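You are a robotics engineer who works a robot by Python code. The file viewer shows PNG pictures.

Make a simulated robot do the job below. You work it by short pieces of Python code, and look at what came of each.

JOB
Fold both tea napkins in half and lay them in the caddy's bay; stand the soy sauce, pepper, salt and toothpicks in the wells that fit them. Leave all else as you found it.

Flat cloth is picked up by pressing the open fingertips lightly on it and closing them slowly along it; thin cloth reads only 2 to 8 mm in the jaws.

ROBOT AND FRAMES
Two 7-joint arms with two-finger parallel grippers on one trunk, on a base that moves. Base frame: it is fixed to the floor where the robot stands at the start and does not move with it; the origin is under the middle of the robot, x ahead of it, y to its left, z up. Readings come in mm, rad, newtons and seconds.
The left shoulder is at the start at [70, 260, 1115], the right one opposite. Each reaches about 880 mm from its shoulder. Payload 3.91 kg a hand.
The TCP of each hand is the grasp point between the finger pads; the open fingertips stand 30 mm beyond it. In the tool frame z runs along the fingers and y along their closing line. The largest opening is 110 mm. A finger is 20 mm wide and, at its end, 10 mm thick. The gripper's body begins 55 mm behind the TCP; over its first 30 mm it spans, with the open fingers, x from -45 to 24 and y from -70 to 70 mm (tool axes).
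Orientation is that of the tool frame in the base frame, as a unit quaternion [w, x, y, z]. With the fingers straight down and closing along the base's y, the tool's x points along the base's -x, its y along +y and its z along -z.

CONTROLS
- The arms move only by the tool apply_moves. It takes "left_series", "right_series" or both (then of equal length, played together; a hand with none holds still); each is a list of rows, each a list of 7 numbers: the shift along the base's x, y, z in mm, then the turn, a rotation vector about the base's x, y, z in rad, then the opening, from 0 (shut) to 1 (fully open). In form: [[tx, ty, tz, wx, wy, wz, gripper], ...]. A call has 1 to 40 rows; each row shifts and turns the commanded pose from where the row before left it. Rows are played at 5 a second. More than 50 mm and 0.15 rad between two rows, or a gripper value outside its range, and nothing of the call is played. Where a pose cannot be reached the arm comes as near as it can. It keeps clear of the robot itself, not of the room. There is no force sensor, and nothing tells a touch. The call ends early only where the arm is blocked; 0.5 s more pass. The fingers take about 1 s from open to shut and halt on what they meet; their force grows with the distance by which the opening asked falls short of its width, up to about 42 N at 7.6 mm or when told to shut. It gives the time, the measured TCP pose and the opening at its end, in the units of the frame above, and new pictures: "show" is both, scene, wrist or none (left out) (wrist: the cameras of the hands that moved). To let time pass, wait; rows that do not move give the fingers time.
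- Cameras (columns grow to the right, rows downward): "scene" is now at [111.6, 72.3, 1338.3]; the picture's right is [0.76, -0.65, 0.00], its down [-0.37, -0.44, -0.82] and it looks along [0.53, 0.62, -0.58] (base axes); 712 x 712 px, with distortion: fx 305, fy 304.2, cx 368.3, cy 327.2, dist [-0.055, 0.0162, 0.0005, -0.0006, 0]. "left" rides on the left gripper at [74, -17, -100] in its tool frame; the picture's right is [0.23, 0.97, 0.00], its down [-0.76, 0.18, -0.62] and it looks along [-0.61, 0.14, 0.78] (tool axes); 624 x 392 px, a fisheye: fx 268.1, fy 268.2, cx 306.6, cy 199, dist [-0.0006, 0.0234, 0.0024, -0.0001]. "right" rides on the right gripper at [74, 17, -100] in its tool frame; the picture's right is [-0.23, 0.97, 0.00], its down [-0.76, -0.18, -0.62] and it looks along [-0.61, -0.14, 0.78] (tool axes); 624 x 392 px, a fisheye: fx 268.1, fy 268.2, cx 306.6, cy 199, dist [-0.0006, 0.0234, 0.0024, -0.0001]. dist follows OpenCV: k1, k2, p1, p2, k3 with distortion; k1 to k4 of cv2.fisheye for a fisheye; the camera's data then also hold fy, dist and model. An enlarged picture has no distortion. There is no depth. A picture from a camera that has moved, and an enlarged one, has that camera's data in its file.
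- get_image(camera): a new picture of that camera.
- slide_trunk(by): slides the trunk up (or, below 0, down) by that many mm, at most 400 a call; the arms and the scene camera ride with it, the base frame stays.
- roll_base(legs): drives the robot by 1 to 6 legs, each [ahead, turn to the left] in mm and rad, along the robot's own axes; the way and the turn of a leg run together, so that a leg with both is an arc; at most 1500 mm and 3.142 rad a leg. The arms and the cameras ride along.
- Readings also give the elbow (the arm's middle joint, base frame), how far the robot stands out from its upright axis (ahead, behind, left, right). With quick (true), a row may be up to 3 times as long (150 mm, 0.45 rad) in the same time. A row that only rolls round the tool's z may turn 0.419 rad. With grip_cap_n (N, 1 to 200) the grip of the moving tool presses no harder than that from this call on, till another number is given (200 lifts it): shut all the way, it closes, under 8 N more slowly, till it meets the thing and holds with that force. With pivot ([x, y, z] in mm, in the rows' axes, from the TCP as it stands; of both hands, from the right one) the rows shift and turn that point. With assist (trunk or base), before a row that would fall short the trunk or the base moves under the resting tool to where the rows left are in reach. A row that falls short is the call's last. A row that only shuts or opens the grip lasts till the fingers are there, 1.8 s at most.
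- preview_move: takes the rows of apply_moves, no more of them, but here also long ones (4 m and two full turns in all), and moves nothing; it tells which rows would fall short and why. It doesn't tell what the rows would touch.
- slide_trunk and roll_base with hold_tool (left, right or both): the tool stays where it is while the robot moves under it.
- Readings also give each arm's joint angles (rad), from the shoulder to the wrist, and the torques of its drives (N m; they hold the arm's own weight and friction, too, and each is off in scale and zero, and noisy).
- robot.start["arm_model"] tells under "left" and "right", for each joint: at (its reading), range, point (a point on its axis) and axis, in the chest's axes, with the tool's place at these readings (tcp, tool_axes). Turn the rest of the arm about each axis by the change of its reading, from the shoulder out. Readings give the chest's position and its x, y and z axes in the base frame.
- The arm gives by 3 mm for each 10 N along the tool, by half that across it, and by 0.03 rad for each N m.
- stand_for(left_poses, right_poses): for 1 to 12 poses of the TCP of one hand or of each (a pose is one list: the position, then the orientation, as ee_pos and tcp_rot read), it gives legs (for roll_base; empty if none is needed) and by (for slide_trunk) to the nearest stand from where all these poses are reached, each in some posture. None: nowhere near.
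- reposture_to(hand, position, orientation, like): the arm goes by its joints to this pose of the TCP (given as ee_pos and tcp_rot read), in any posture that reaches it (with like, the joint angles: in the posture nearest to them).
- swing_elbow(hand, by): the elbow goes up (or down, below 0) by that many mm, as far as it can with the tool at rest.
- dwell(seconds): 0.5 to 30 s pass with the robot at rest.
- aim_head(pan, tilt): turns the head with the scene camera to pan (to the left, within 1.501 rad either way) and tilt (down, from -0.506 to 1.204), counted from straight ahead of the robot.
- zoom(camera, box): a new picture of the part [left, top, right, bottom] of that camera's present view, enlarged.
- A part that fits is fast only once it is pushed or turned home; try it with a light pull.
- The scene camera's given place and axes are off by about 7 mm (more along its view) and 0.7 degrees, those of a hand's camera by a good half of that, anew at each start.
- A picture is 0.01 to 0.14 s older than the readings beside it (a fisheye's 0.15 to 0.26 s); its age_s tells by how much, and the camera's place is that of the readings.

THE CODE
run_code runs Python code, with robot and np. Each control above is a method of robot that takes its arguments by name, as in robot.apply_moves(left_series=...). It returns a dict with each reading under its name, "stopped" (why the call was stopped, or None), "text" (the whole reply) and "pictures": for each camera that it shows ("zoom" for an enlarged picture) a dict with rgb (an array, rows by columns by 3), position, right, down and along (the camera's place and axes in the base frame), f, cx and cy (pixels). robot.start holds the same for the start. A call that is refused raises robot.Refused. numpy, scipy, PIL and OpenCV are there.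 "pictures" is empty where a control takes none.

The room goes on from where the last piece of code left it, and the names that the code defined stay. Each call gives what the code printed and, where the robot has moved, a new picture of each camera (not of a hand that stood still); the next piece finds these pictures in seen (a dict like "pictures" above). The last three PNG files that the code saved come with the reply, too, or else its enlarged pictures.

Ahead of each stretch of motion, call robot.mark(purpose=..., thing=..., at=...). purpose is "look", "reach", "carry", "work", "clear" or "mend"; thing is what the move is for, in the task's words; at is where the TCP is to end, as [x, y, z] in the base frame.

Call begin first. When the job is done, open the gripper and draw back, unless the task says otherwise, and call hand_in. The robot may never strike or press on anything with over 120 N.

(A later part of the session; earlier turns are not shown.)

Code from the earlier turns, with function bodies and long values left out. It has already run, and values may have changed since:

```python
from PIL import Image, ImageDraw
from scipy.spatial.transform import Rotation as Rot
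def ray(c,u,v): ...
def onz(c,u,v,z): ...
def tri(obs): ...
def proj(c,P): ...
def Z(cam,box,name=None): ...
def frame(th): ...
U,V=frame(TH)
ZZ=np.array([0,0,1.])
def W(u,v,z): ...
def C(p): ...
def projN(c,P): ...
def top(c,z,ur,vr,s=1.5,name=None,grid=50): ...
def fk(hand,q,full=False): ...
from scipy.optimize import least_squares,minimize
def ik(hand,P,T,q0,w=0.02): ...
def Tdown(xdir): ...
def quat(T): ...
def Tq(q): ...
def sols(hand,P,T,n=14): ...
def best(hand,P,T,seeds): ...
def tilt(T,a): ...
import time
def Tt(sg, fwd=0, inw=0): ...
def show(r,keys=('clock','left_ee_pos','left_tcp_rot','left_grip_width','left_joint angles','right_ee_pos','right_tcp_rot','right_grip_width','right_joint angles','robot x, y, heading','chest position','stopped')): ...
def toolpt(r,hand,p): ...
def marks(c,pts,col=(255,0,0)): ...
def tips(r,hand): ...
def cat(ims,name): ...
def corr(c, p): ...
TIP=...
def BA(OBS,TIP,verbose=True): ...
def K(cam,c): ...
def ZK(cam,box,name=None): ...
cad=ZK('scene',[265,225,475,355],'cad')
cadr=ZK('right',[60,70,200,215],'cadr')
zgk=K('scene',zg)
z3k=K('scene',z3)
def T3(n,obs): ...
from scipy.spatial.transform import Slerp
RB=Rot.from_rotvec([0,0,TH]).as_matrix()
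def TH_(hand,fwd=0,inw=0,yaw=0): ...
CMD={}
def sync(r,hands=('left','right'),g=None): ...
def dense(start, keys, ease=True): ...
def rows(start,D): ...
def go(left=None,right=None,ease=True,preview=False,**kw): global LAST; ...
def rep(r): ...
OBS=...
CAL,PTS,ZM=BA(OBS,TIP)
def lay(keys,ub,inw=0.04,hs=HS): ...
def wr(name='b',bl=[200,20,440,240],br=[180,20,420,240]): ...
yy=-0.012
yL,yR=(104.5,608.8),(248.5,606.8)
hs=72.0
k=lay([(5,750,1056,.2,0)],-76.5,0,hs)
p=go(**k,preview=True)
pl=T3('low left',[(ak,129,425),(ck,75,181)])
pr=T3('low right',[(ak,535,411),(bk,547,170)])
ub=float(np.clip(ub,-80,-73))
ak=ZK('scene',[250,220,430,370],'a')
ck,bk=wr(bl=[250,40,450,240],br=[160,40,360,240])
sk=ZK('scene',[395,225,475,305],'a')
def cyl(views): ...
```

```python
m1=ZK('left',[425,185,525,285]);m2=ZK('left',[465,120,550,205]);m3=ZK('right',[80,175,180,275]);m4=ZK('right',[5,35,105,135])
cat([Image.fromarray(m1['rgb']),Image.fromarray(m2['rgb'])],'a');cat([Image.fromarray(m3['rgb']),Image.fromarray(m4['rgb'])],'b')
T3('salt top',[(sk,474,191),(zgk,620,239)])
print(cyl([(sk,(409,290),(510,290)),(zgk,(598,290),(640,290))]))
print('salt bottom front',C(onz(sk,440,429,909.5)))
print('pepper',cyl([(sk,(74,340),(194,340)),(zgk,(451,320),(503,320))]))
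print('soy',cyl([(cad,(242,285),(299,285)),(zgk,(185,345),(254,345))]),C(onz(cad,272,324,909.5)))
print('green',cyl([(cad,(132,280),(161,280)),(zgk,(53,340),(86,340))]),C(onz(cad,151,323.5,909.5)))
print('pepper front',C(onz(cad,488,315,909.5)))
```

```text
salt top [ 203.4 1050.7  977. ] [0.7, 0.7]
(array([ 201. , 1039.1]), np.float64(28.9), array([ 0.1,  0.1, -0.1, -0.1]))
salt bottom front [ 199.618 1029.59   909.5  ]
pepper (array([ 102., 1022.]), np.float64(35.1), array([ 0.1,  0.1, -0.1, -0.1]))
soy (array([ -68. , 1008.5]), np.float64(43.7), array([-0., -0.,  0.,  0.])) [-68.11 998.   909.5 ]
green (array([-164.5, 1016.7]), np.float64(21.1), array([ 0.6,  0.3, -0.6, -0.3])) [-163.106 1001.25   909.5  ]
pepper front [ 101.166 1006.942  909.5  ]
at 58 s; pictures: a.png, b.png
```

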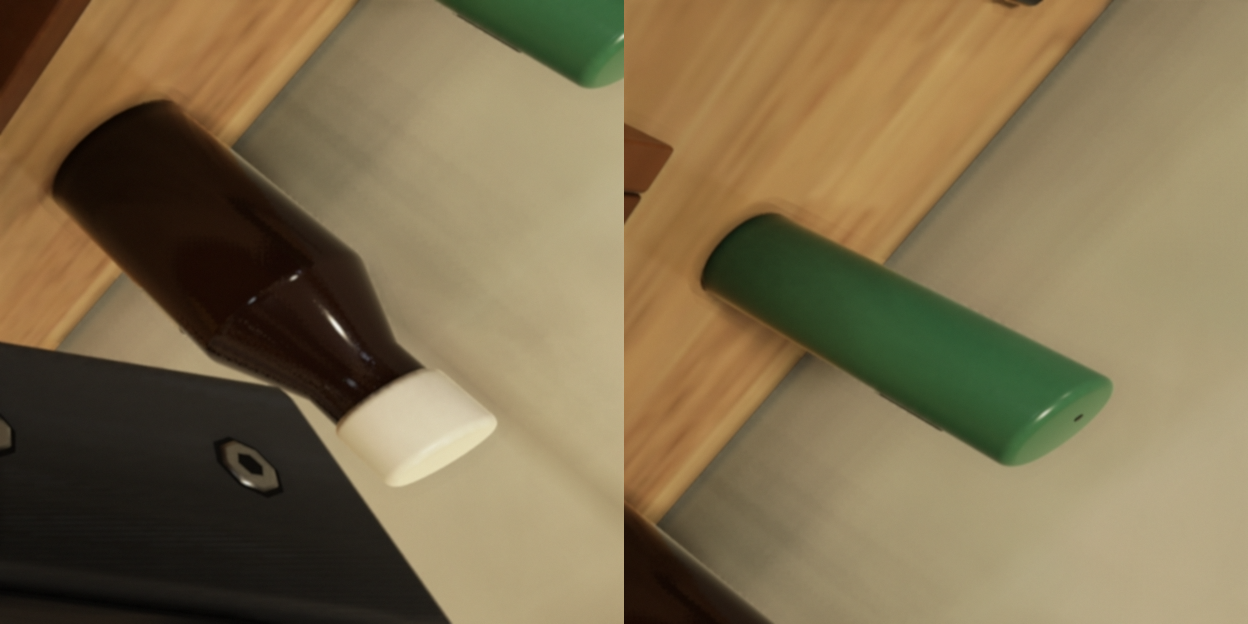

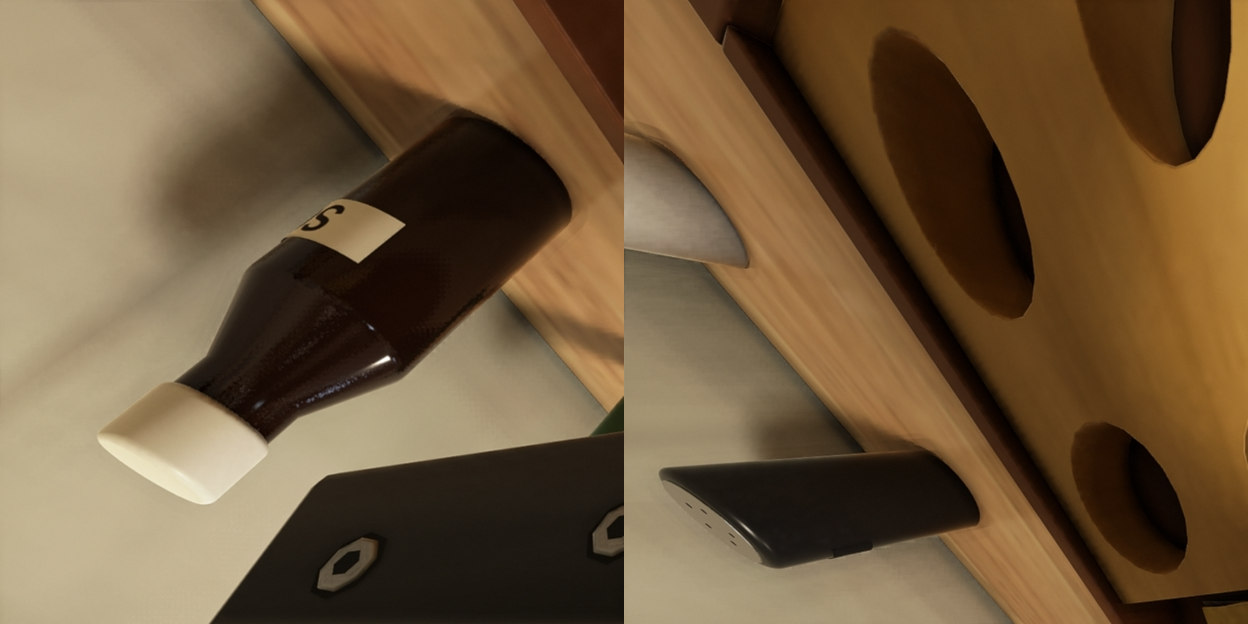

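```python
print('soy',cyl([(cad,(242,285),(299,285)),(zgk,(185,345),(254,345)),(m1,(130,277),(262,173)),(m3,(380,172),(495,289))]))
print('green',cyl([(cad,(132,280),(161,280)),(zgk,(53,340),(86,340)),(m2,(186,353),(266,266))]))
print('pepper',cyl([(sk,(74,340),(194,340)),(zgk,(451,320),(503,320)),(m4,(186,458),(286,538))]))
T3('soy top',[(cad,262.5,185),(m1,443,452),(m3,153,472)])
T3('green top',[(cad,141,231),(m2,455,417)])
T3('pepper top',[(sk,146,187),(m4,87,522)])
from scipy.ndimage import map_coordinates,gaussian_filter
def circ(P,r,n=72,a0=0,a1=2*np.pi):
    a=np.linspace(a0,a1,n,endpoint=False);return P+r*(np.cos(a)[:,None]*U+np.sin(a)[:,None]*V),a
def edgefit(c,P,r,span=3.5,a0=0,a1=2*np.pi,fixr=False,sign=1):
    g=gaussian_filter(c['rgb'].astype(float).sum(2),1.0)
    _,a=circ(P,r,72,a0,a1);ds=np.arange(-span,span,0.05);pts=[]
    for t in a:
        e=np.cos(t)*U+np.sin(t)*V;Q=P+(r+ds)[:,None]*e;x,y=projN(c,Q)
        if x.min()<0 or y.min()<0 or x.max()>g.shape[1]-1 or y.max()>g.shape[0]-1: continue
        d=sign*np.gradient(map_coordinates(g,[y,x],order=1));pts.append(C(Q[d.argmax()])[:2])
    pts=np.array(pts)
    s=least_squares(lambda x:np.hypot(*(pts-x[:2]).T)-(r if fixr else x[2]),[*C(P)[:2],r],loss='cauchy',f_scale=.25)
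    return s.x.round(2),np.median(np.abs(s.fun)).round(2)
WELL={'soy':(71.5,865,23.3),'pepper':(138.2,867.5,19.2),'salt':(136.4,798.5,15.8),'pick':(71.9,795.7,12.1)}
for z in (939,941):
  for n,(u,v,rr) in WELL.items(): print(z,n,[edgefit(c,W(u,v,z),rr) for c in (cad,cadr,zgk)])
def TG(yaw,tl=0.96):
    # camera on top, fingers forward and down; yaw to the left from straight ahead
    return Rot.from_rotvec([0,0,yaw]).as_matrix()@RB@Rot.from_rotvec([0,-tl,0]).as_matrix()@Tdown([1,0])
def GP(u,v,z,T,dep=15): return W(u,v,z)-dep*T[:,2]
```

```text
soy (array([ -69.3, 1019.6]), np.float64(43.7), array([ 0.1,  0.6,  0.5,  0.1, -0. , -0. , -0.7, -0.6]))
green (array([-163.2, 1010.9]), np.float64(21.4), array([ 0.4,  0. , -0.8, -0.4,  0.4,  0.5]))
pepper (array([ 102.3, 1021.3]), np.float64(34.8), array([ 0.6, -0.1,  0.3, -0.3,  0.4, -0.9]))
soy top [ -69.6 1018.  1016.5] [1.8, 0.7, 1.6]
green top [-163.7 1016.5  982.6] [2.2, 2.2]
pepper top [ 101.8 1015.7  997. ] [0.8, 0.8]
939 soy [(array([ 71.74, 864.67,  23.18]), np.float64(0.17)), (array([ 69.21, 866.78,  23.56]), np.float64(0.15)), (array([ 71.27, 864.82,  23.07]), np.float64(0.15))]
939 pepper [(array([138.44, 867.31,  19.19]), np.float64(0.15)), (array([136.62, 869.53,  19.53]), np.float64(0.13)), (array([137.85, 867.73,  19.19]), np.float64(0.18))]
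939 salt [(array([137.04, 800.  ,  15.71]), np.float64(0.19)), (array([135.09, 800.64,  15.97]), np.float64(0.1)), (array([136.31, 800.59,  15.64]), np.float64(0.16))]
939 pick [(array([ 72.28, 798.28,  12.17]), np.float64(0.17)), (array([ 69.81, 798.84,  12.34]), np.float64(0.12)), (array([ 71.89, 798.79,  12.17]), np.float64(0.17))]
941 soy [(array([ 71.35, 861.79,  23.02]), np.float64(0.15)), (array([ 70.09, 864.57,  23.35]), np.float64(0.13)), (array([ 71.19, 861.34,  23.11]), np.float64(0.16))]
941 pepper [(array([137.71, 864.49,  19.05]), np.float64(0.19)), (array([137.01, 867.36,  19.39]), np.float64(0.15)), (array([137.36, 864.07,  19.12]), np.float64(0.13))]
941 salt [(array([136.31, 797.49,  15.65]), np.float64(0.16)), (array([135.48, 799.01,  15.86]), np.float64(0.08)), (array([135.91, 797.15,  15.6 ]), np.float64(0.13))]
941 pick [(array([ 71.94, 795.83,  12.19]), np.float64(0.13)), (array([ 70.63, 797.32,  12.27]), np.float64(0.1)), (array([ 71.75, 795.43,  12.11]), np.float64(0.15))]
at 58 s; pictures: none, as the robot has not moved
```

```python
OBJ={'soy':[-69.3,1019.6,21.8],'pick':[-163.2,1011.5,10.7],'pepper':[102,1022,17.5],'salt':[201,1043,14.3]}
def mid(A,B,s): return Slerp([0,1],Rot.from_matrix([A,B]))(s).as_matrix()
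Ts=TG(-0.22);Tw=TG(0.1)
k=lay([(3,791,959,.33,13/110),(2,781,1000,.32,13/110)],ub,0,hs)
Pg=GP(-69.3,1019.6,957.5,Ts)
k['left']+=[(7,W(-150,835,1062),mid(k['left'][-1][2],Ts,.5),.4),(6,Pg-85*Ts[:,2]+W(0,0,4),mid(k['left'][-1][2],Ts,.96),68/110),(3,Pg-55*Ts[:,2],Ts,68/110)]
k['right']+=[(7,W(130,790,1070),mid(k['right'][-1][2],Tw,.5),13/110),(6,W(235,850,1055),mid(k['right'][-1][2],Tw,.95),13/110),(3,W(245,860,1050),Tw,13/110)]
p=go(**k,preview=True)
Tp=TG(-0.38)
kk={'left':k['left']+[(3,Pg,Ts,.3),(3,Pg+[0,0,60],Ts,.3),(6,GP(71.5,865,1000,Tp),Tp,.3),(3,GP(71.5,865,963,Tp),Tp,.3)],'right':k['right']+[(15,*k['right'][-1][1:])]}
p=go(**kk,preview=True)
```

```text
left 21 max step 26.6 0.174
right 21 max step 26.5 0.165
every row is in reach
left 36 max step 50.1 0.174
right 36 max step 26.5 0.165
every row is in reach
at 58 s; pictures: scene
```

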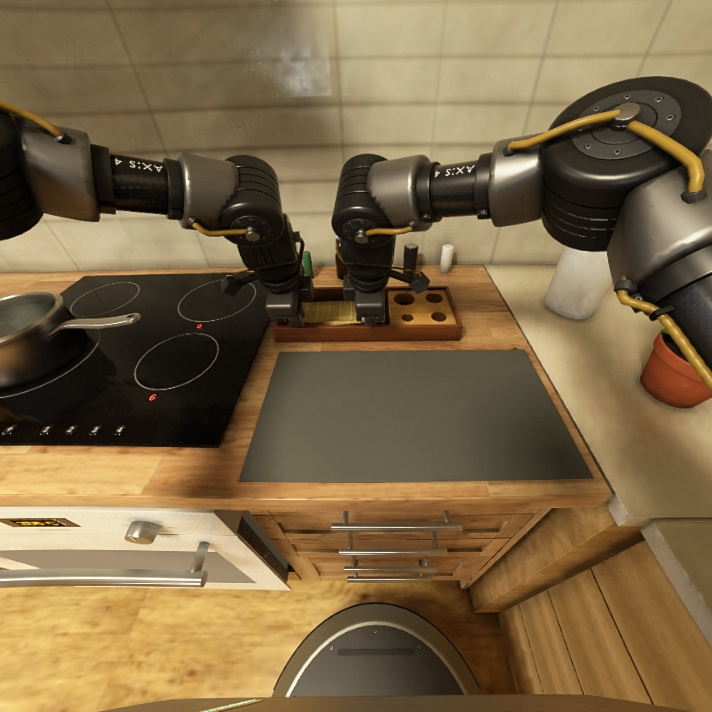

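```python
def boxpts(x,y,z,st=5):
    g=[np.linspace(a,b,max(2,int(abs(b-a)/st)+1)) for a,b in (x,y,z)]
    P=np.array(np.meshgrid(*g)).reshape(3,-1).T
    m=np.zeros(len(P),bool)
    for i,(a,b) in enumerate((x,y,z)): m|=np.isclose(P[:,i],a)|np.isclose(P[:,i],b)
    return P[m]
def gpts(hand,w):
    L=[]
    for s in (1,-1):
        L+=[boxpts((-10,10),(s*w/2,s*(w/2+10)),(8,30),3),boxpts((-11,11),(s*w/2,s*(w/2+16)),(-55,8),4)]
    L+=[boxpts((-24,24),(-70,70),(-105,-55)),boxpts((-47,-24),(-30,30),(-105,-55))]
    cy=-17 if hand=='left' else 17
    L+=[boxpts((58,100),(cy-20,cy+20),(-130,-90),8)]
    a=np.linspace(0,2*np.pi,24)
    for z,rr in [(-110,45),(-130,45),(-150,48),(-170,55),(-190,58),(-215,58),(-240,58)]: L.append(np.c_[rr*np.cos(a),rr*np.sin(a),np.full(24,z)])
    return np.vstack(L)
STAND={'soy':[-69.3,1019.6,22,909.5,1016],'pick':[-163.2,1011.5,10.7,909.5,984],'pepper':[102,1022,17.5,909.5,995],'salt':[201,1043,14.3,909.5,981],'towel':[470,900,62,909,1160],'plant':[600,690,130,909,1120]}
BOX={'front':((-196,176),(759,766.5),947),'back':((-196,177),(897.5,906),947),'lw':((-196,-188),(759,906),947),'rw':((168,177),(757,906),947),'block':((38,168),(766,898),940),'counter':((-900,900),(460,1100),911),'wall':((-900,900),(1072,1300),3000),'nap':((-188,38),(766,898),930)}
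def dists(Q,skip=()):
    o={}
    for n,(u,v,rr,z0,z1) in STAND.items():
        if n in skip: continue
        a=np.hypot(Q[:,0]-u,Q[:,1]-v)-rr;b=Q[:,2]-z1
        o[n]=np.where((a<0)&(b<0),np.maximum(a,b),np.hypot(np.maximum(a,0),np.maximum(b,0))).min()
    for n,(ur,vr,z1) in BOX.items():
        if n in skip: continue
        d=np.c_[np.maximum(ur[0]-Q[:,0],Q[:,0]-ur[1]),np.maximum(vr[0]-Q[:,1],Q[:,1]-vr[1]),Q[:,2]-z1]
        o[n]=np.where((d<0).all(1),d.max(1),np.linalg.norm(np.maximum(d,0),axis=1)).min()
    return o
from scipy.spatial import cKDTree
MC=np.c_[U,V,ZZ]
def check(k,skip=(),load=None,lim=14):
    D={h:dense(CMD[h],k[h]) for h in k};n=len(next(iter(D.values())));worst={}
    for i in range(n):
        Q={}
        for h in ('left','right'):
            P,T,g=D[h][i] if h in D else CMD[h]
            Q[h]=(gpts(h,max(g*110,load[2]*2 if load and load[0]==h else 0))@T.T+P)@MC
            if h in D:
                for o,d in dists(Q[h],skip).items():
                    if d<worst.get((h,o),(1e9,))[0]: worst[(h,o)]=(round(float(d),1),i)
            if load and load[0]==h:
                Ql=(load[1]@T.T+P)@MC
                for o,d in dists(Ql,skip).items():
                    if d<worst.get(('load',o),(1e9,))[0]: worst[('load',o)]=(round(float(d),1),i)
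                Q[h]=np.vstack([Q[h],Ql])
        d=cKDTree(Q['left']).query(Q['right'])[0].min()
        if d<worst.get('hands',(1e9,))[0]: worst['hands']=(round(float(d),1),i)
    print({a:b for a,b in worst.items() if b[0]<lim or a=='hands'})
for h in k:
    k[h][2]=(9,)+k[h][2][1:];k[h][3]=(8,)+k[h][3][1:]
check(k);p=go(**k,preview=True)
```

```text
{('left', 'front'): (6.7, 0), ('left', 'nap'): (4.7, 0), ('right', 'front'): (6.7, 0), ('right', 'nap'): (4.7, 0), 'hands': (28.7, 5)}
left 25 max step 22.2 0.135
right 25 max step 21.9 0.128
every row is in reach
at 58 s; pictures: scene
```

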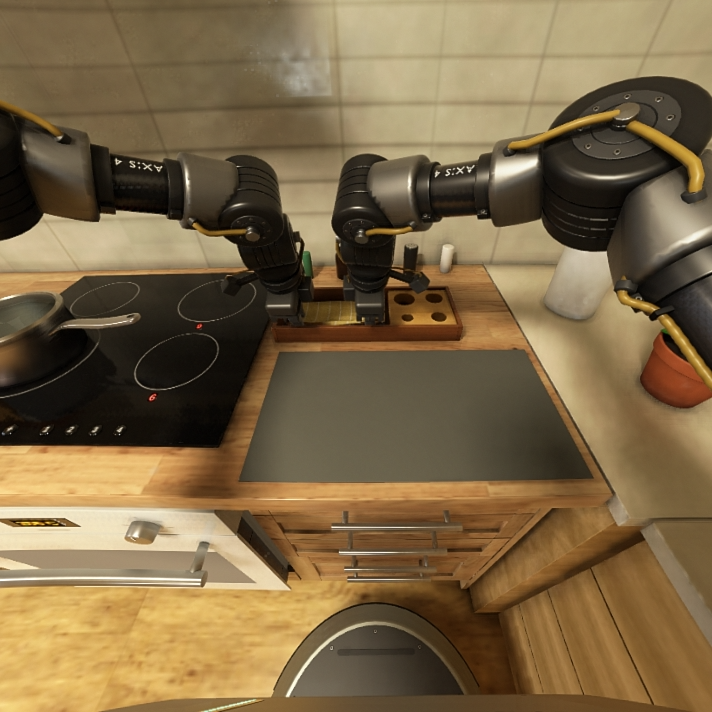

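```python
robot.mark(purpose='reach',thing='soy sauce',at=Pg.tolist())
r=go(**k)
print(r['left_elbow'],r['right_elbow'],r['chest position'])
a1=ZK('left',[210,20,430,240],'a')
a2=ZK('right',[60,20,340,260],'b')
a3=ZK('scene',[260,220,470,360],'c')
```

```text
t 63.6 stopped None
  left [-82.9 963.  997.4] err [-1.1 -0.7 -0.2] [-0.002  0.    -0.003] w 68.3 q [1.909, 0.141, -2.168, 1.194, -0.569, -0.246, -0.654] tq [31.53, -1.23, 5.14, -5.04, 0.88, -0.62, -0.09]
  right [ 244.7  861.5 1049.1] err [-0.3  1.5 -0.9] [-0.003 -0.     0.001] w 12.7 q [2.161, 0.606, -2.178, 1.796, -0.735, -0.421, -0.557] tq [22.4, -3.62, 10.28, -1.52, 0.81, -0.68, -0.01]
[98.6, 657.6, 1225.0] [664.5, 167.9, 1280.3] [92.0, 136.5, 1115.0]
at 64 s; pictures: scene, right, left, a.png, b.png, c.png
```

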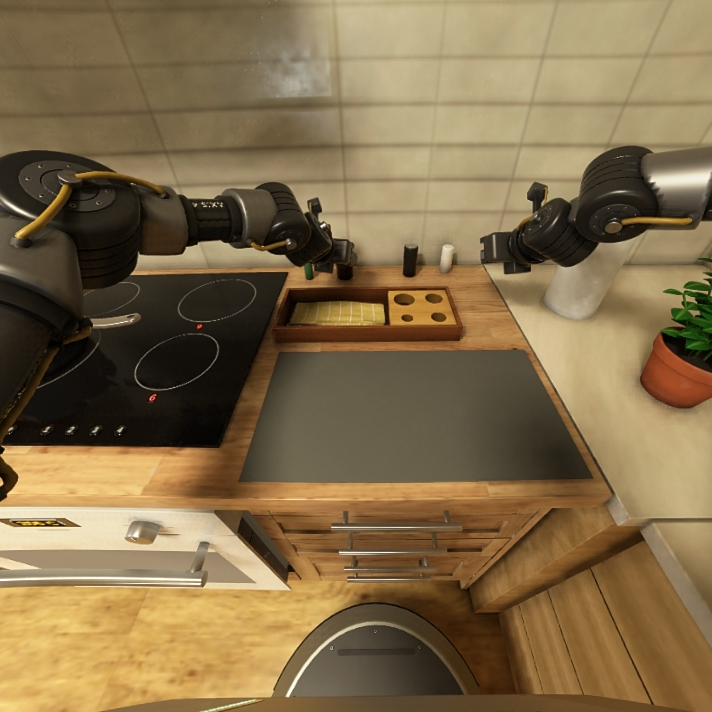

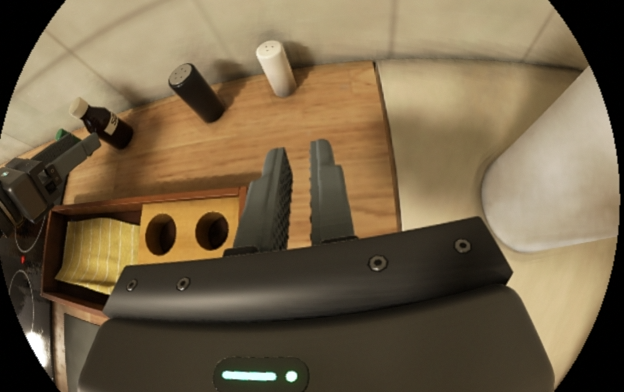

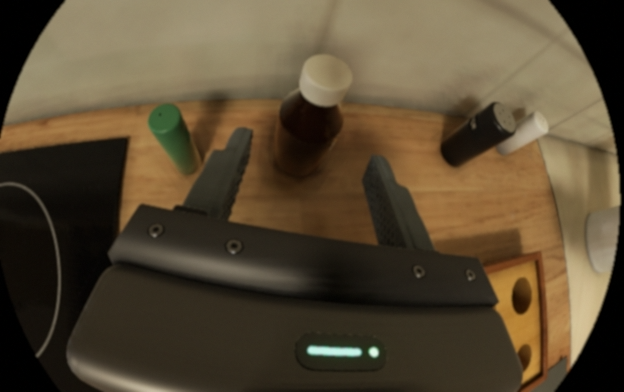

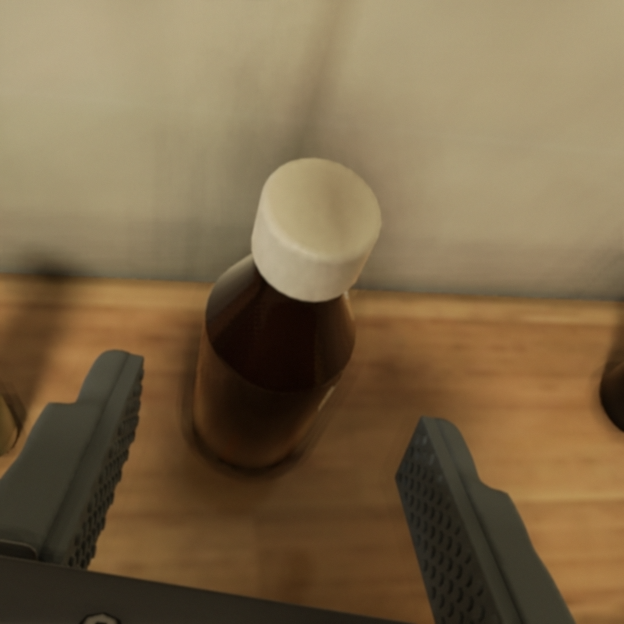

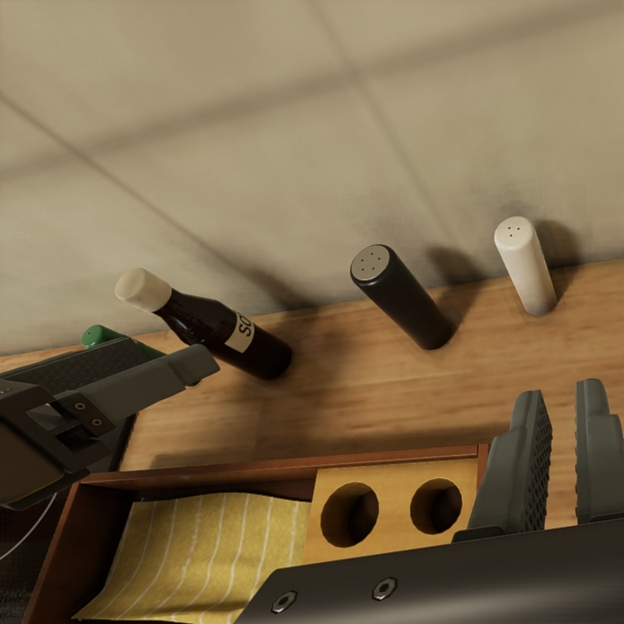

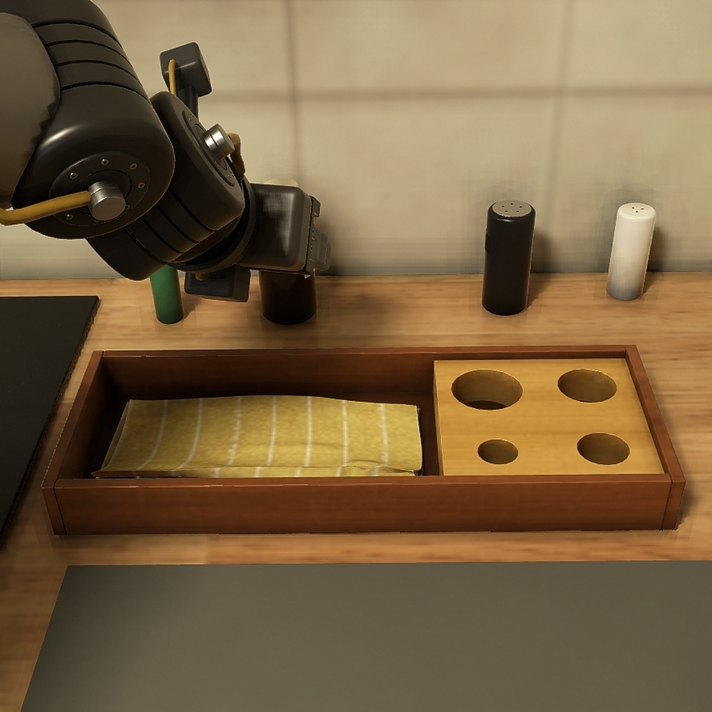

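```python
def over(c,circles,gain=1.0):
    I=Image.fromarray(np.clip(c['rgb']*gain,0,255).astype(np.uint8));d=ImageDraw.Draw(I)
    for P,rr,col in circles:
        Q,_=circ(np.array(P,float),rr,48);x,y=projN(c,Q)
        for a,b in zip(x,y): d.ellipse([a-.7,b-.7,a+.7,b+.7],fill=col)
    return I
RED,GRN=(255,0,0),(0,255,255)
cat([over(a1,[(W(-69.3,1019.6,z),rr,RED) for z,rr in ((910,21.8),(972,21.8),(1014,13.5))],1.4),over(a2,[(W(-69.3,1019.6,z),rr,RED) for z,rr in ((910,21.8),(972,21.8),(1014,13.5))]+[(W(u,v,940),rr,GRN) for u,v,rr in WELL.values()]+[(W(102,1022,z),17.5,RED) for z in (910,992)]+[(W(201,1043,z),14.3,RED) for z in (910,980)],1.2)],'a')
n1=ZK('right',[35,195,155,315],'b');n2=ZK('scene',[275,280,395,350],'c')
```

```text
at 64 s; pictures: a.png, b.png, c.png
```

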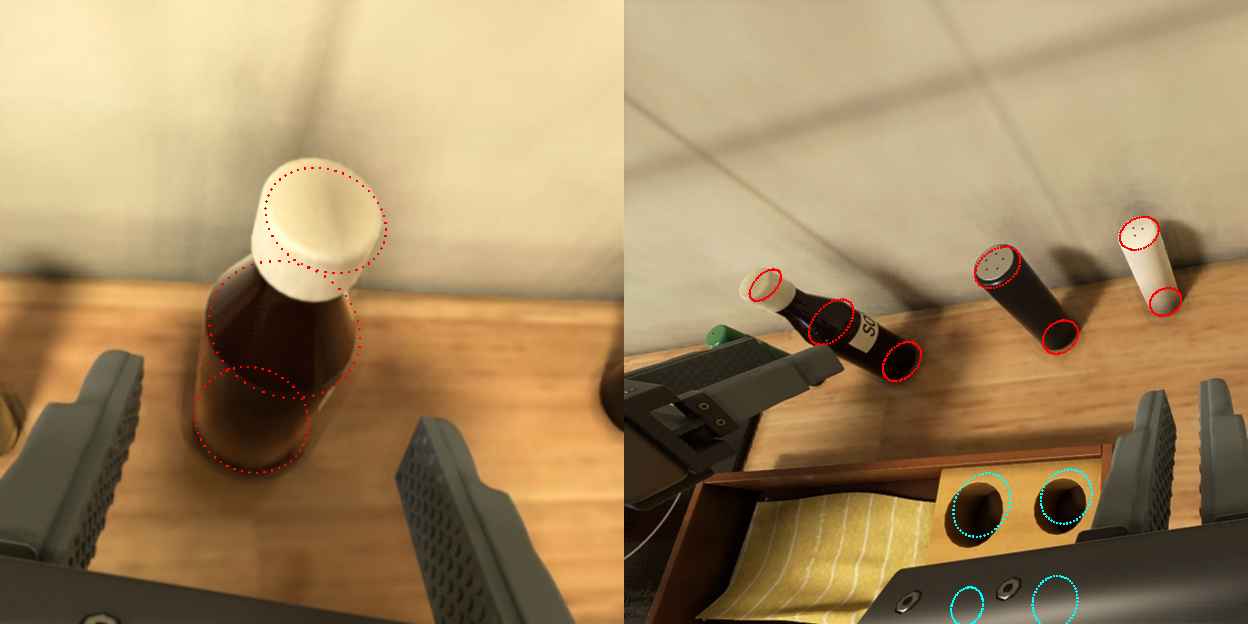

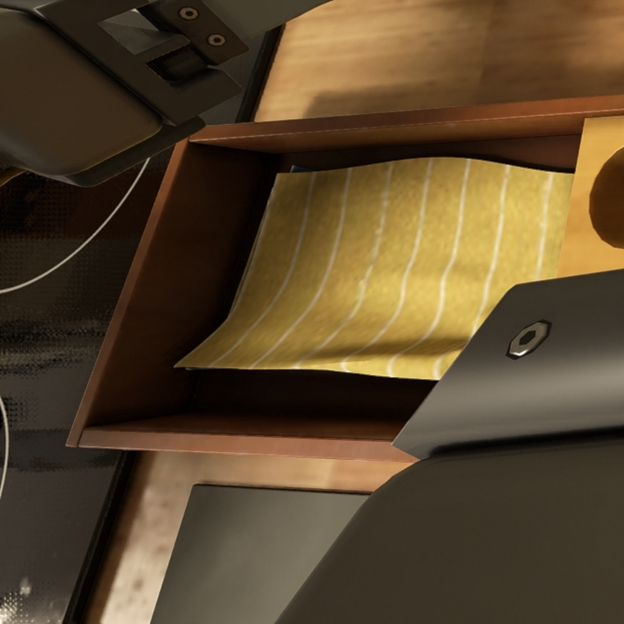

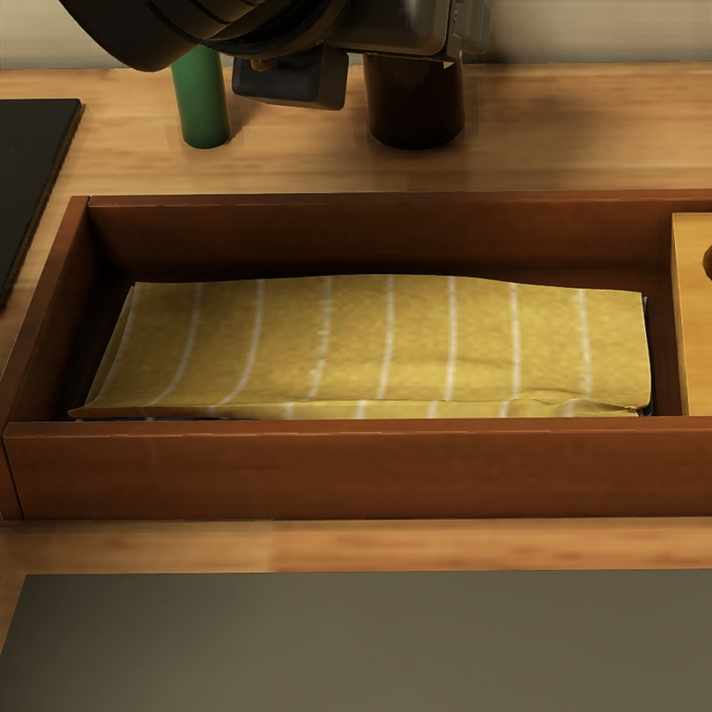

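```python
T3('yellow near left',[(n1,174,367),(n2,68,412)]);T3('yellow far left',[(n1,276,174),(n2,135,282)])
def uncorr(c,p):
    M2=np.c_[c['right'],c['down'],c['along']];M=M2@Rot.from_rotvec(p[3:]).as_matrix().T
    d=dict(c);d['position']=c['position']-M@p[:3];d['right'],d['down'],d['along']=M.T;return d
RAW=lambda cam,c: uncorr(c,CAL[cam])
b1=ZK('right',[130,170,260,290]);b2=ZK('right',[160,30,310,130]);b3=ZK('left',[435,80,555,180]);b4=ZK('left',[135,90,215,180]);b5=ZK('left',[480,240,570,380]);b6=ZK('scene',[390,230,470,310])
im=lambda c,g=1:Image.fromarray(np.clip(c['rgb']*g,0,255).astype(np.uint8))
cat([im(b1),im(b2)],'a');cat([im(b3,1.3),im(b4,1.3)],'b');cat([im(b5,1.3),im(b6)],'c')
```

```text
yellow near left [-174.8  786.2  937.7] [0.2, 0.2]
yellow far left [-170.4  880.   925.9] [0.8, 0.8]
at 64 s; pictures: a.png, b.png, c.png
```

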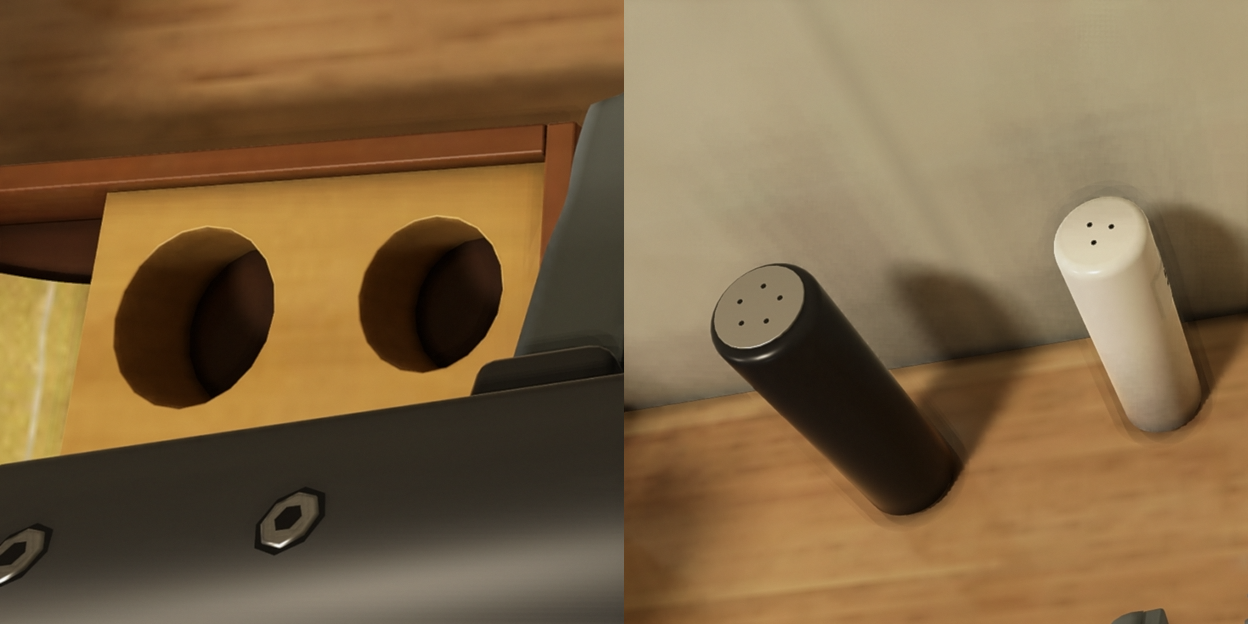

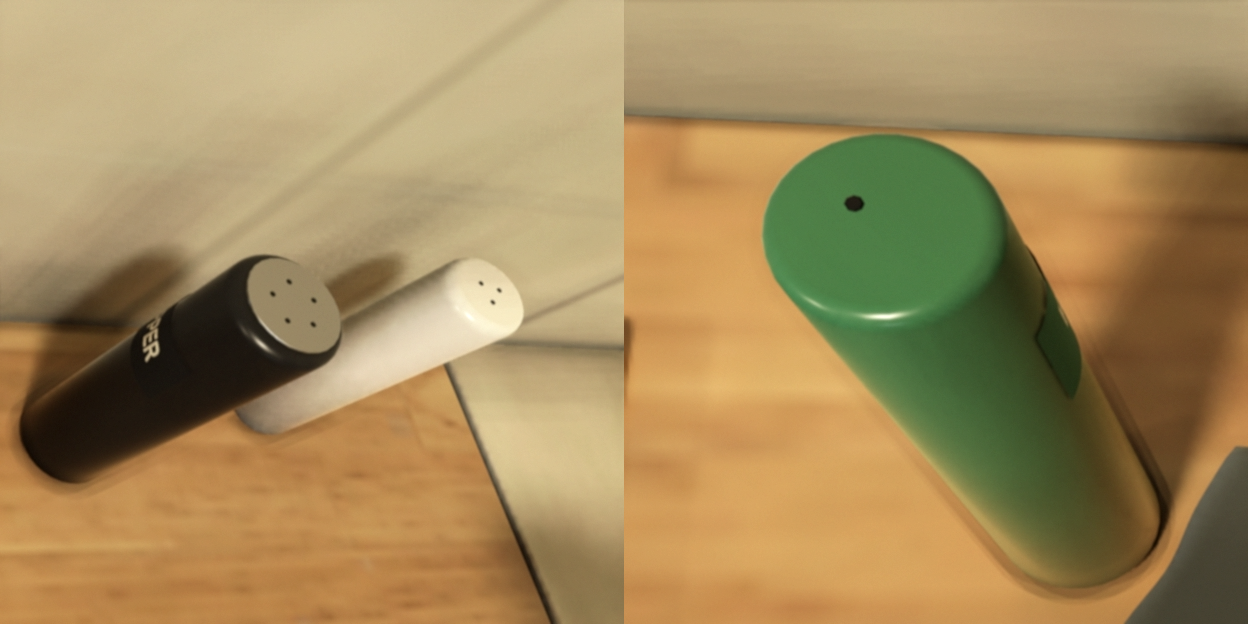

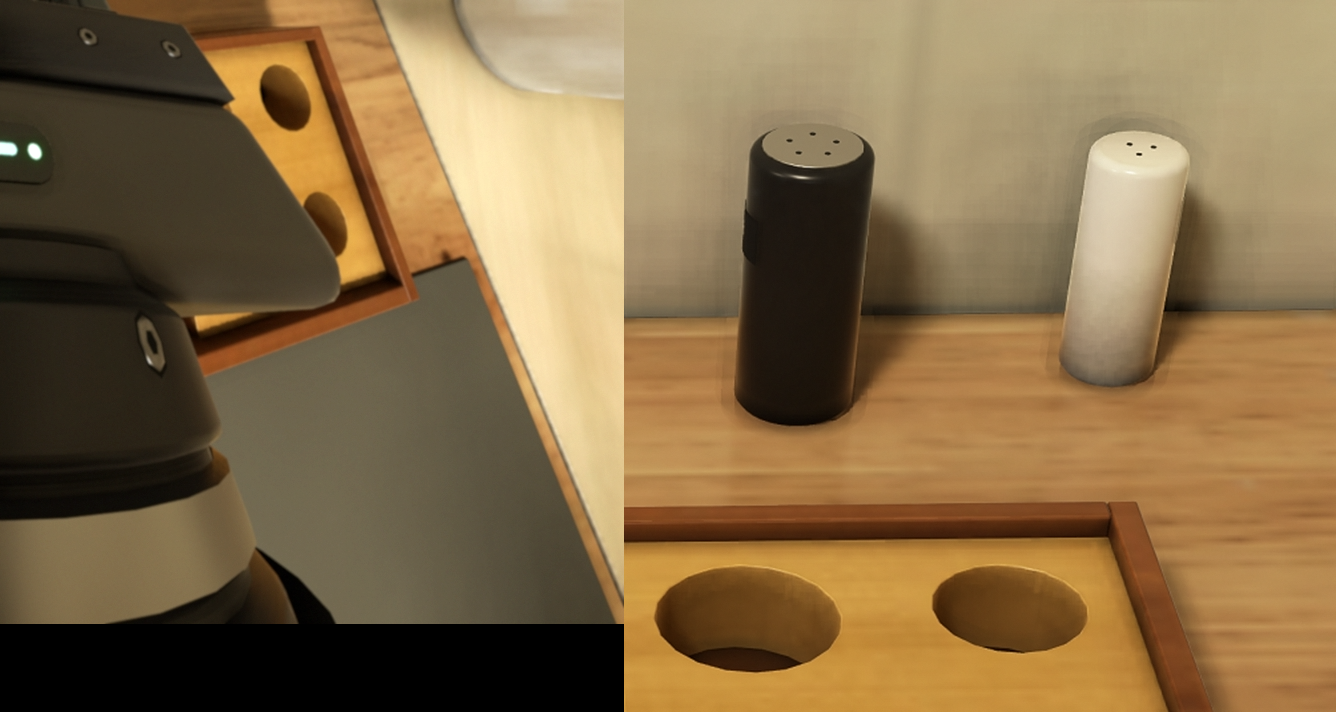

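```python
def wellpx(c,n,z=940,guess=None):
    u,v,rr=WELL[n]
    if guess is not None: u,v,_=C(onz(c,*guess,z))
    x,e=edgefit(c,W(u,v,z),rr,span=2.5);x,e=edgefit(c,W(x[0],x[1],z),rr,span=1.5)
    return tuple(proj(c,W(x[0],x[1],z)))
def wd(c,ns): return {'w'+n:wellpx(c,n) for n in ns}
ALL=list(WELL)
NEW=[('right',b2,1,dict(tpep=(134,305.8),tsal=(474,231.7))),('left',b3,1,dict(tpep=(295.4,304),tsal=(491.3,291.7))),
('scene',b6,1,dict(tpep=(189.2,144.2),tsal=(516.3,148.3),cfr=(512,502),**wd(b6,['soy','pepper']))),
('scene',zgk,0,dict(tpep=(474,242),tsal=(620,239),kfl=(387,407),**wd(zgk,ALL))),
('left',b4,1,dict(tgr=(230,203))),('left',m2,1,dict(tgr=(455,417))),('scene',z3k,0,dict(tgr=(237,195),cnl=(60,558),cfl=(141,375))),
('right',b1,1,dict(cfr=(577,123),kfl=(107,192),wsoy=wellpx(b1,'soy',guess=(196,316)),wpepper=wellpx(b1,'pepper',guess=(431,293)))),
('left',b5,1,dict(cfr=(322,27),cnr=(418,298),mfr=(467,257),wpepper=wellpx(b5,'pepper',guess=(286,97)))),
('scene',cad,1,dict(cfr=(620,345),cnr=(669,482),cnl=(25,488),kfl=(417,361),**wd(cad,ALL))),
('right',cadr,1,dict(cfr=(124,282),cnr=(438,200),kfl=(381,523),**wd(cadr,ALL))),
('right',n1,1,dict(cnl=(66,445),cfl=(178,142),mfl=(192,485))),('scene',n2,1,dict(cfl=(72,196),mfl=(27,574))),
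('right',m4,1,dict(tpep=(87,522)))]
OBS2=OBS+[(cn,RAW(cn,c),e,d) for cn,c,e,d in NEW]
CALold=dict(CAL)
t=time.time();CALn,PTSn,ZM=BA(OBS2,TIP);print(time.time()-t)
for n,p in PTSn.items(): print(n,C(p).round(1))
```

```text
rms 27.43881874854311 max 272.5606665599129
scene [-0.696 -0.61   1.128] [-4.47  -3.214  1.588]
left [-2.687 -1.539  1.306] [-2.283 -3.614 -8.02 ]
right [ 2.994 -2.549  0.48 ] [ 11.03   -2.934 -13.834]
odo [-2.438  0.133  0.001] tip [-0.463  0.531  3.101] mat z 901.1402273685839 +- 2.006881691513766
27.73448944091797
bfl [-151.5  715.5  902.4]
bfr [ 47.7 706.7 902.7]
bnl [-163.8  514.8  903.7]
bnr [ 35.6 504.  904.9]
cfl [-199.5  916.   936. ]
cfr [183.8 924.2 934.5]
cnl [-198.7  768.7  935.4]
cnr [195.3 757.  932.7]
kfl [ 42.4 906.5 935. ]
mfl [-181.7  736.8  900.6]
mfr [309.9 741.5 901.2]
mnl [-181.1  483.5  901.2]
mnr [311.4 487.  901.1]
tgr [-184.  1052.3  942.2]
tpep [  54.5 1097.6  938.5]
tsal [ 189.7 1100.4  940.4]
wpepper [142.5 874.6 934.7]
wpick [ 75.9 804.  933.9]
wsalt [141.7 807.1 933.5]
wsoy [ 74.8 871.2 934.1]
yfl [ 83.  712.6 902.1]
yfr [287.3 715.5 901.6]
ynl [ 80.4 509.  905.4]
ynr [287.7 511.5 902.6]
at 64 s; pictures: none, as the robot has not moved
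```

```python
from scipy.sparse import lil_matrix
def BA2(OBS,TIP,CAL0):
    names=sorted({k for o in OBS for k in o[3]})
    P0={n:tri([(corr(o[1],CAL0[o[0]]),*o[3][n]) for o in OBS if n in o[3]])[0] for n in names}
    poses={}
    def pk(cam,c): return poses.setdefault((cam,)+tuple(np.round(np.array(c['position'])/3+.13,0)),len(poses))
    ido=[pk(o[0],o[1]) for o in OBS];idt=[pk(o[0],o[1]) for o in TIP]
    ci={'scene':0,'left':1,'right':2};n0=25+6*len(poses);ix={n:i for i,n in enumerate(names)}
    def prep(c):
        M=np.c_[c['right'],c['down'],c['along']];u_,_,vt=np.linalg.svd(M);return u_@vt
    Ms=[prep(o[1]) for o in OBS];Mt=[prep(o[1]) for o in TIP]
    def rv(w):
        Kx=np.array([[0,-w[2],w[1]],[w[2],0,-w[0]],[-w[1],w[0],0]]);return np.eye(3)+Kx+Kx@Kx/2
    def pr(c,M,p,Q):
        q=((Q-c['position'])@M-p[:3])@rv(p[3:]);return q[:,:2]/q[:,2:]*c['f']+[c['cx'],c['cy']]
    OI=[([ix[n] for n in o[3]],np.array(list(o[3].values()),float)) for o in OBS]
    TT=[(np.array(r[h+'_ee_pos']),Tq(r[h+'_tcp_rot']),r[h+'_grip_width']/2,np.array([l[0] for l in L],float),np.array([l[1] for l in L],float)) for cn,c,r,h,L in TIP]
    def f(x):
        res=[];P=x[n0:].reshape(-1,3);od=x[18:21]
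        for (cn,c,ep,d),M,j,(I,px) in zip(OBS,Ms,ido,OI):
            Q=P[I] if ep else P[I]@rv([0,0,od[2]]).T+[od[0],od[1],0]
            res.append(((pr(c,M,x[6*ci[cn]:6*ci[cn]+6]+x[25+6*j:31+6*j],Q)-px)/(0.8+c['f']*0.0005)).ravel())
        for (cn,c,r,h,L),M,j,(p,T,w,s,px) in zip(TIP,Mt,idt,TT):
            Q=np.c_[s[:,0]*(10+x[21]),s[:,1]*(w+x[22]),np.full(len(s),30+x[23])]@T.T+p
            res.append(((pr(c,M,x[6*ci[cn]:6*ci[cn]+6]+x[25+6*j:31+6*j],Q)-px)/(c['f']*.002)).ravel())
        f.n=sum(len(a) for a in res)
        for k,s_ in enumerate((1,.6,.6)): res+=[x[6*k:6*k+3]/(5*s_),x[6*k+3:6*k+6]/(.009*s_)]
        res+=[od/[3,3,.005],[x[21]/.7,(x[22]-.4)/.5,x[23]/.4]]
        res.append((x[25:n0].reshape(-1,6)/[.6,.6,.6,.002,.002,.002]).ravel())
        res.append([(P[ix[n]][2]-x[24])/.2 for n in names if n[0]=='m']+[(P[ix[n]][2]-x[24]-1.5)/.7 for n in names if n[0] in 'by'])
        wz=np.array([P[ix[n]][2] for n in names if n[0] in 'wk']);res.append((wz-wz.mean())/.1)
        wz=np.array([P[ix[n]][2] for n in names if n[0] in 'c']);res.append((wz-wz.mean())/.3)
        a,b,c_,d=[P[ix[k]] for k in('mnl','mnr','mfr','mfl')]
        res+=[(a+c_-b-d)[:2]/.5,[(np.linalg.norm(a-c_)-np.linalg.norm(b-d))/.5]]
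        return np.concatenate(res)
    x0=np.r_[CAL0['scene'],CAL0['left'],CAL0['right'],np.zeros(6),910,np.zeros(6*len(poses)),np.concatenate([P0[n] for n in names])]
    s=least_squares(f,x0,x_scale='jac',max_nfev=15);x=s.x
    print('rms',np.sqrt(np.mean(s.fun[:f.n]**2)),'max',np.abs(s.fun[:f.n]).max())
    for k in ci: print(k,x[6*ci[k]:6*ci[k]+3],x[6*ci[k]+3:6*ci[k]+6]*1000)
    print('odo',x[18:21],'tip',x[21:24],'mat z',x[24])
    for kx,j in poses.items(): print(kx[0],x[25+6*j:28+6*j].round(1),(x[28+6*j:31+6*j]*1000).round(1))
    return {k:x[6*ci[k]:6*ci[k]+6] for k in ci},{n:x[n0+3*i:n0+3+3*i] for i,n in enumerate(names)},x[24]
t=time.time();CALn,PTSn,ZM=BA2(OBS2,TIP,CAL);print(time.time()-t)
for n,p in PTSn.items(): print(n,C(p).round(1))
```

```text
rms 0.635344022012589 max 2.9383809915296704
scene [-2.553 -0.468  3.696] [-1.256 -3.275 16.618]
left [-1.335  2.313 -4.526] [-3.315 -7.103  1.705]
right [3.655 1.874 0.112] [ 2.975  0.439 -8.243]
odo [0.23  0.529 0.   ] tip [-0.347  0.876 -0.182] mat z 910.1015369575551
scene [-0.2 -0.4  0.3] [-2.   0.6 -0.6]
right [0.2 0.1 0.7] [-0.2 -1.4 -3. ]
left [ 0.2 -0.8  0.4] [0.2 0.1 0.9]
scene [ 0.1  0.5 -0.1] [ 1.1 -0.8  0.3]
left [-0.3  0.6 -0.6] [-0.5 -1.7  0.7]
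left [-0.3  0.2 -0.1] [-0.2 -0.2 -1.9]
right [-0.1  0.  -1.8] [ 1.2 -0.7  0.6]
right [ 0.1 -0.2  1.1] [-0.6  2.1  1.5]
left [0.3 0.7 0.2] [-1.1  0.6  1.7]
left [ 0.  -0.5 -0.1] [ 1.2  0.2 -1.3]
scene [ 0.  -0.1 -0.1] [0.8 0.  1.1]
right [-0.2  0.1 -0.4] [ 0.3 -1.1 -0.4]
right [0.2 0.  0.3] [-0.3  1.2  0.1]
2.3847219944000244
bfl [-153.1  712.8  911.5]
bfr [ 43.5 701.2 910.9]
bnl [-166.9  515.   912. ]
bnr [ 30.2 502.1 911.9]
cfl [-193.5  899.   949. ]
cfr [177.  900.9 948.6]
cnl [-195.5  760.   948.3]
cnr [175.4 755.3 948.3]
kfl [ 39.3 894.9 942.7]
mfl [-182.5  733.6  910.1]
mfr [298.  729.4 910.2]
mnl [-184.6  484.6  910. ]
mnr [295.7 480.2 910.1]
tgr [-165.7 1016.4  983.7]
tpep [ 102.9 1025.8  991.6]
tsal [ 202.2 1042.6  980.6]
wpepper [137.6 862.  942.7]
wpick [ 72.  793.8 942.7]
wsalt [136.  795.3 942.7]
wsoy [ 71.6 859.6 942.7]
yfl [ 77.9 705.5 911.6]
yfr [276.1 703.7 911.5]
ynl [ 74.5 507.  912. ]
ynr [272.8 504.4 911.9]
at 64 s; pictures: none, as the robot has not moved
```

```python
def reK(cam,c): return corr(uncorr(c,CALold[cam]),CALn[cam])
CAL=dict(CALn);PTS=PTSn;ZB=942.7
for n in WELL: WELL[n]=(*C(PTS['w'+n])[:2],WELL[n][2]-0.15)
for n in ('front','back','lw','rw'):BOX[n]=(BOX[n][0],{'front':(756,766),'back':(892,901)}.get(n,(756,901)),949)
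BOX['block']=((38,168),(764,894),943)
STAND['soy'][4]=1021;STAND['pepper'][:2]=[102.9,1025.8];STAND['salt'][:2]=[202.2,1042.6];STAND['pick'][:2]=[-164,1014]
a1n=reK('left',a1)
print(cyl([(reK('scene',cad),(242,285),(299,285)),(reK('left',m1),(130,277),(262,173)),(reK('right',m3),(380,172),(495,289)),(a1n,(199,370),(340,377))]))
T3('cap',[(a1n,321,206),(reK('left',m1),443,452),(reK('right',m3),153,472),(reK('scene',cad),262.5,185)])
print('wall',C(onz(a1n,450,295,909.5)),C(onz(reK('right',b2),560,322,909.5)))
Pg=GP(-69.6,1020,958,Ts)
k=dict(left=[(5,Pg,Ts,68/110)]);check(k)
```

```text
(array([ -69.3, 1020.3]), np.float64(43.3), array([-0.3,  1.4,  0.6, -0.2, -1. ,  0.1,  0.5, -1.1]))
cap [ -69.7 1020.6 1015.1] [1.5, 1.0, 0.5, 1.6]
wall [  22.614 1077.891  909.5  ] [ 209.682 1077.149  909.5  ]
{('left', 'soy'): (11.6, 4), 'hands': (217.1, 0)}
at 64 s; pictures: none, as the robot has not moved
```

```python
robot.mark(purpose='reach',thing='soy sauce',at=Pg.tolist())
r=go(left=[(5,Pg,Ts,68/110),(1,Pg,Ts,0)],grip_cap_n=20)
RG=r
g1=ZK('left',[215,0,415,260]);g2=ZK('right',[50,80,150,180])
def model(u,v,z0,spec,col=RED): return [(W(u,v,z0+z),rr,col) for z,rr in spec]
SOY=((0.5,21.7),(62,21.7),(105,13.5))
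cat([over(g1,model(-69.6,1020,909.5,SOY),1.5),over(g2,model(-69.6,1020,909.5,SOY))],'a')
```

```text
t 67.2 stopped None
  left [ -70.9 1008.5  967.5] err [1.4 0.5 0.9] [-0.004 -0.001 -0.004] w 43.3 q [1.765, 0.04, -2.129, 0.862, -0.524, -0.136, -0.806] tq [32.68, -1.77, 4.82, -5.58, 0.81, -0.47, -0.18]
  right [ 245.1  861.7 1048.8] err [ 0.1  1.7 -1.2] [-0.003 -0.     0.001] w 12.7 q [2.159, 0.607, -2.178, 1.796, -0.733, -0.422, -0.559] tq [22.36, -4.07, 10.22, -1.7, 0.82, -0.62, -0.03]
at 67 s; pictures: scene, left, a.png
```

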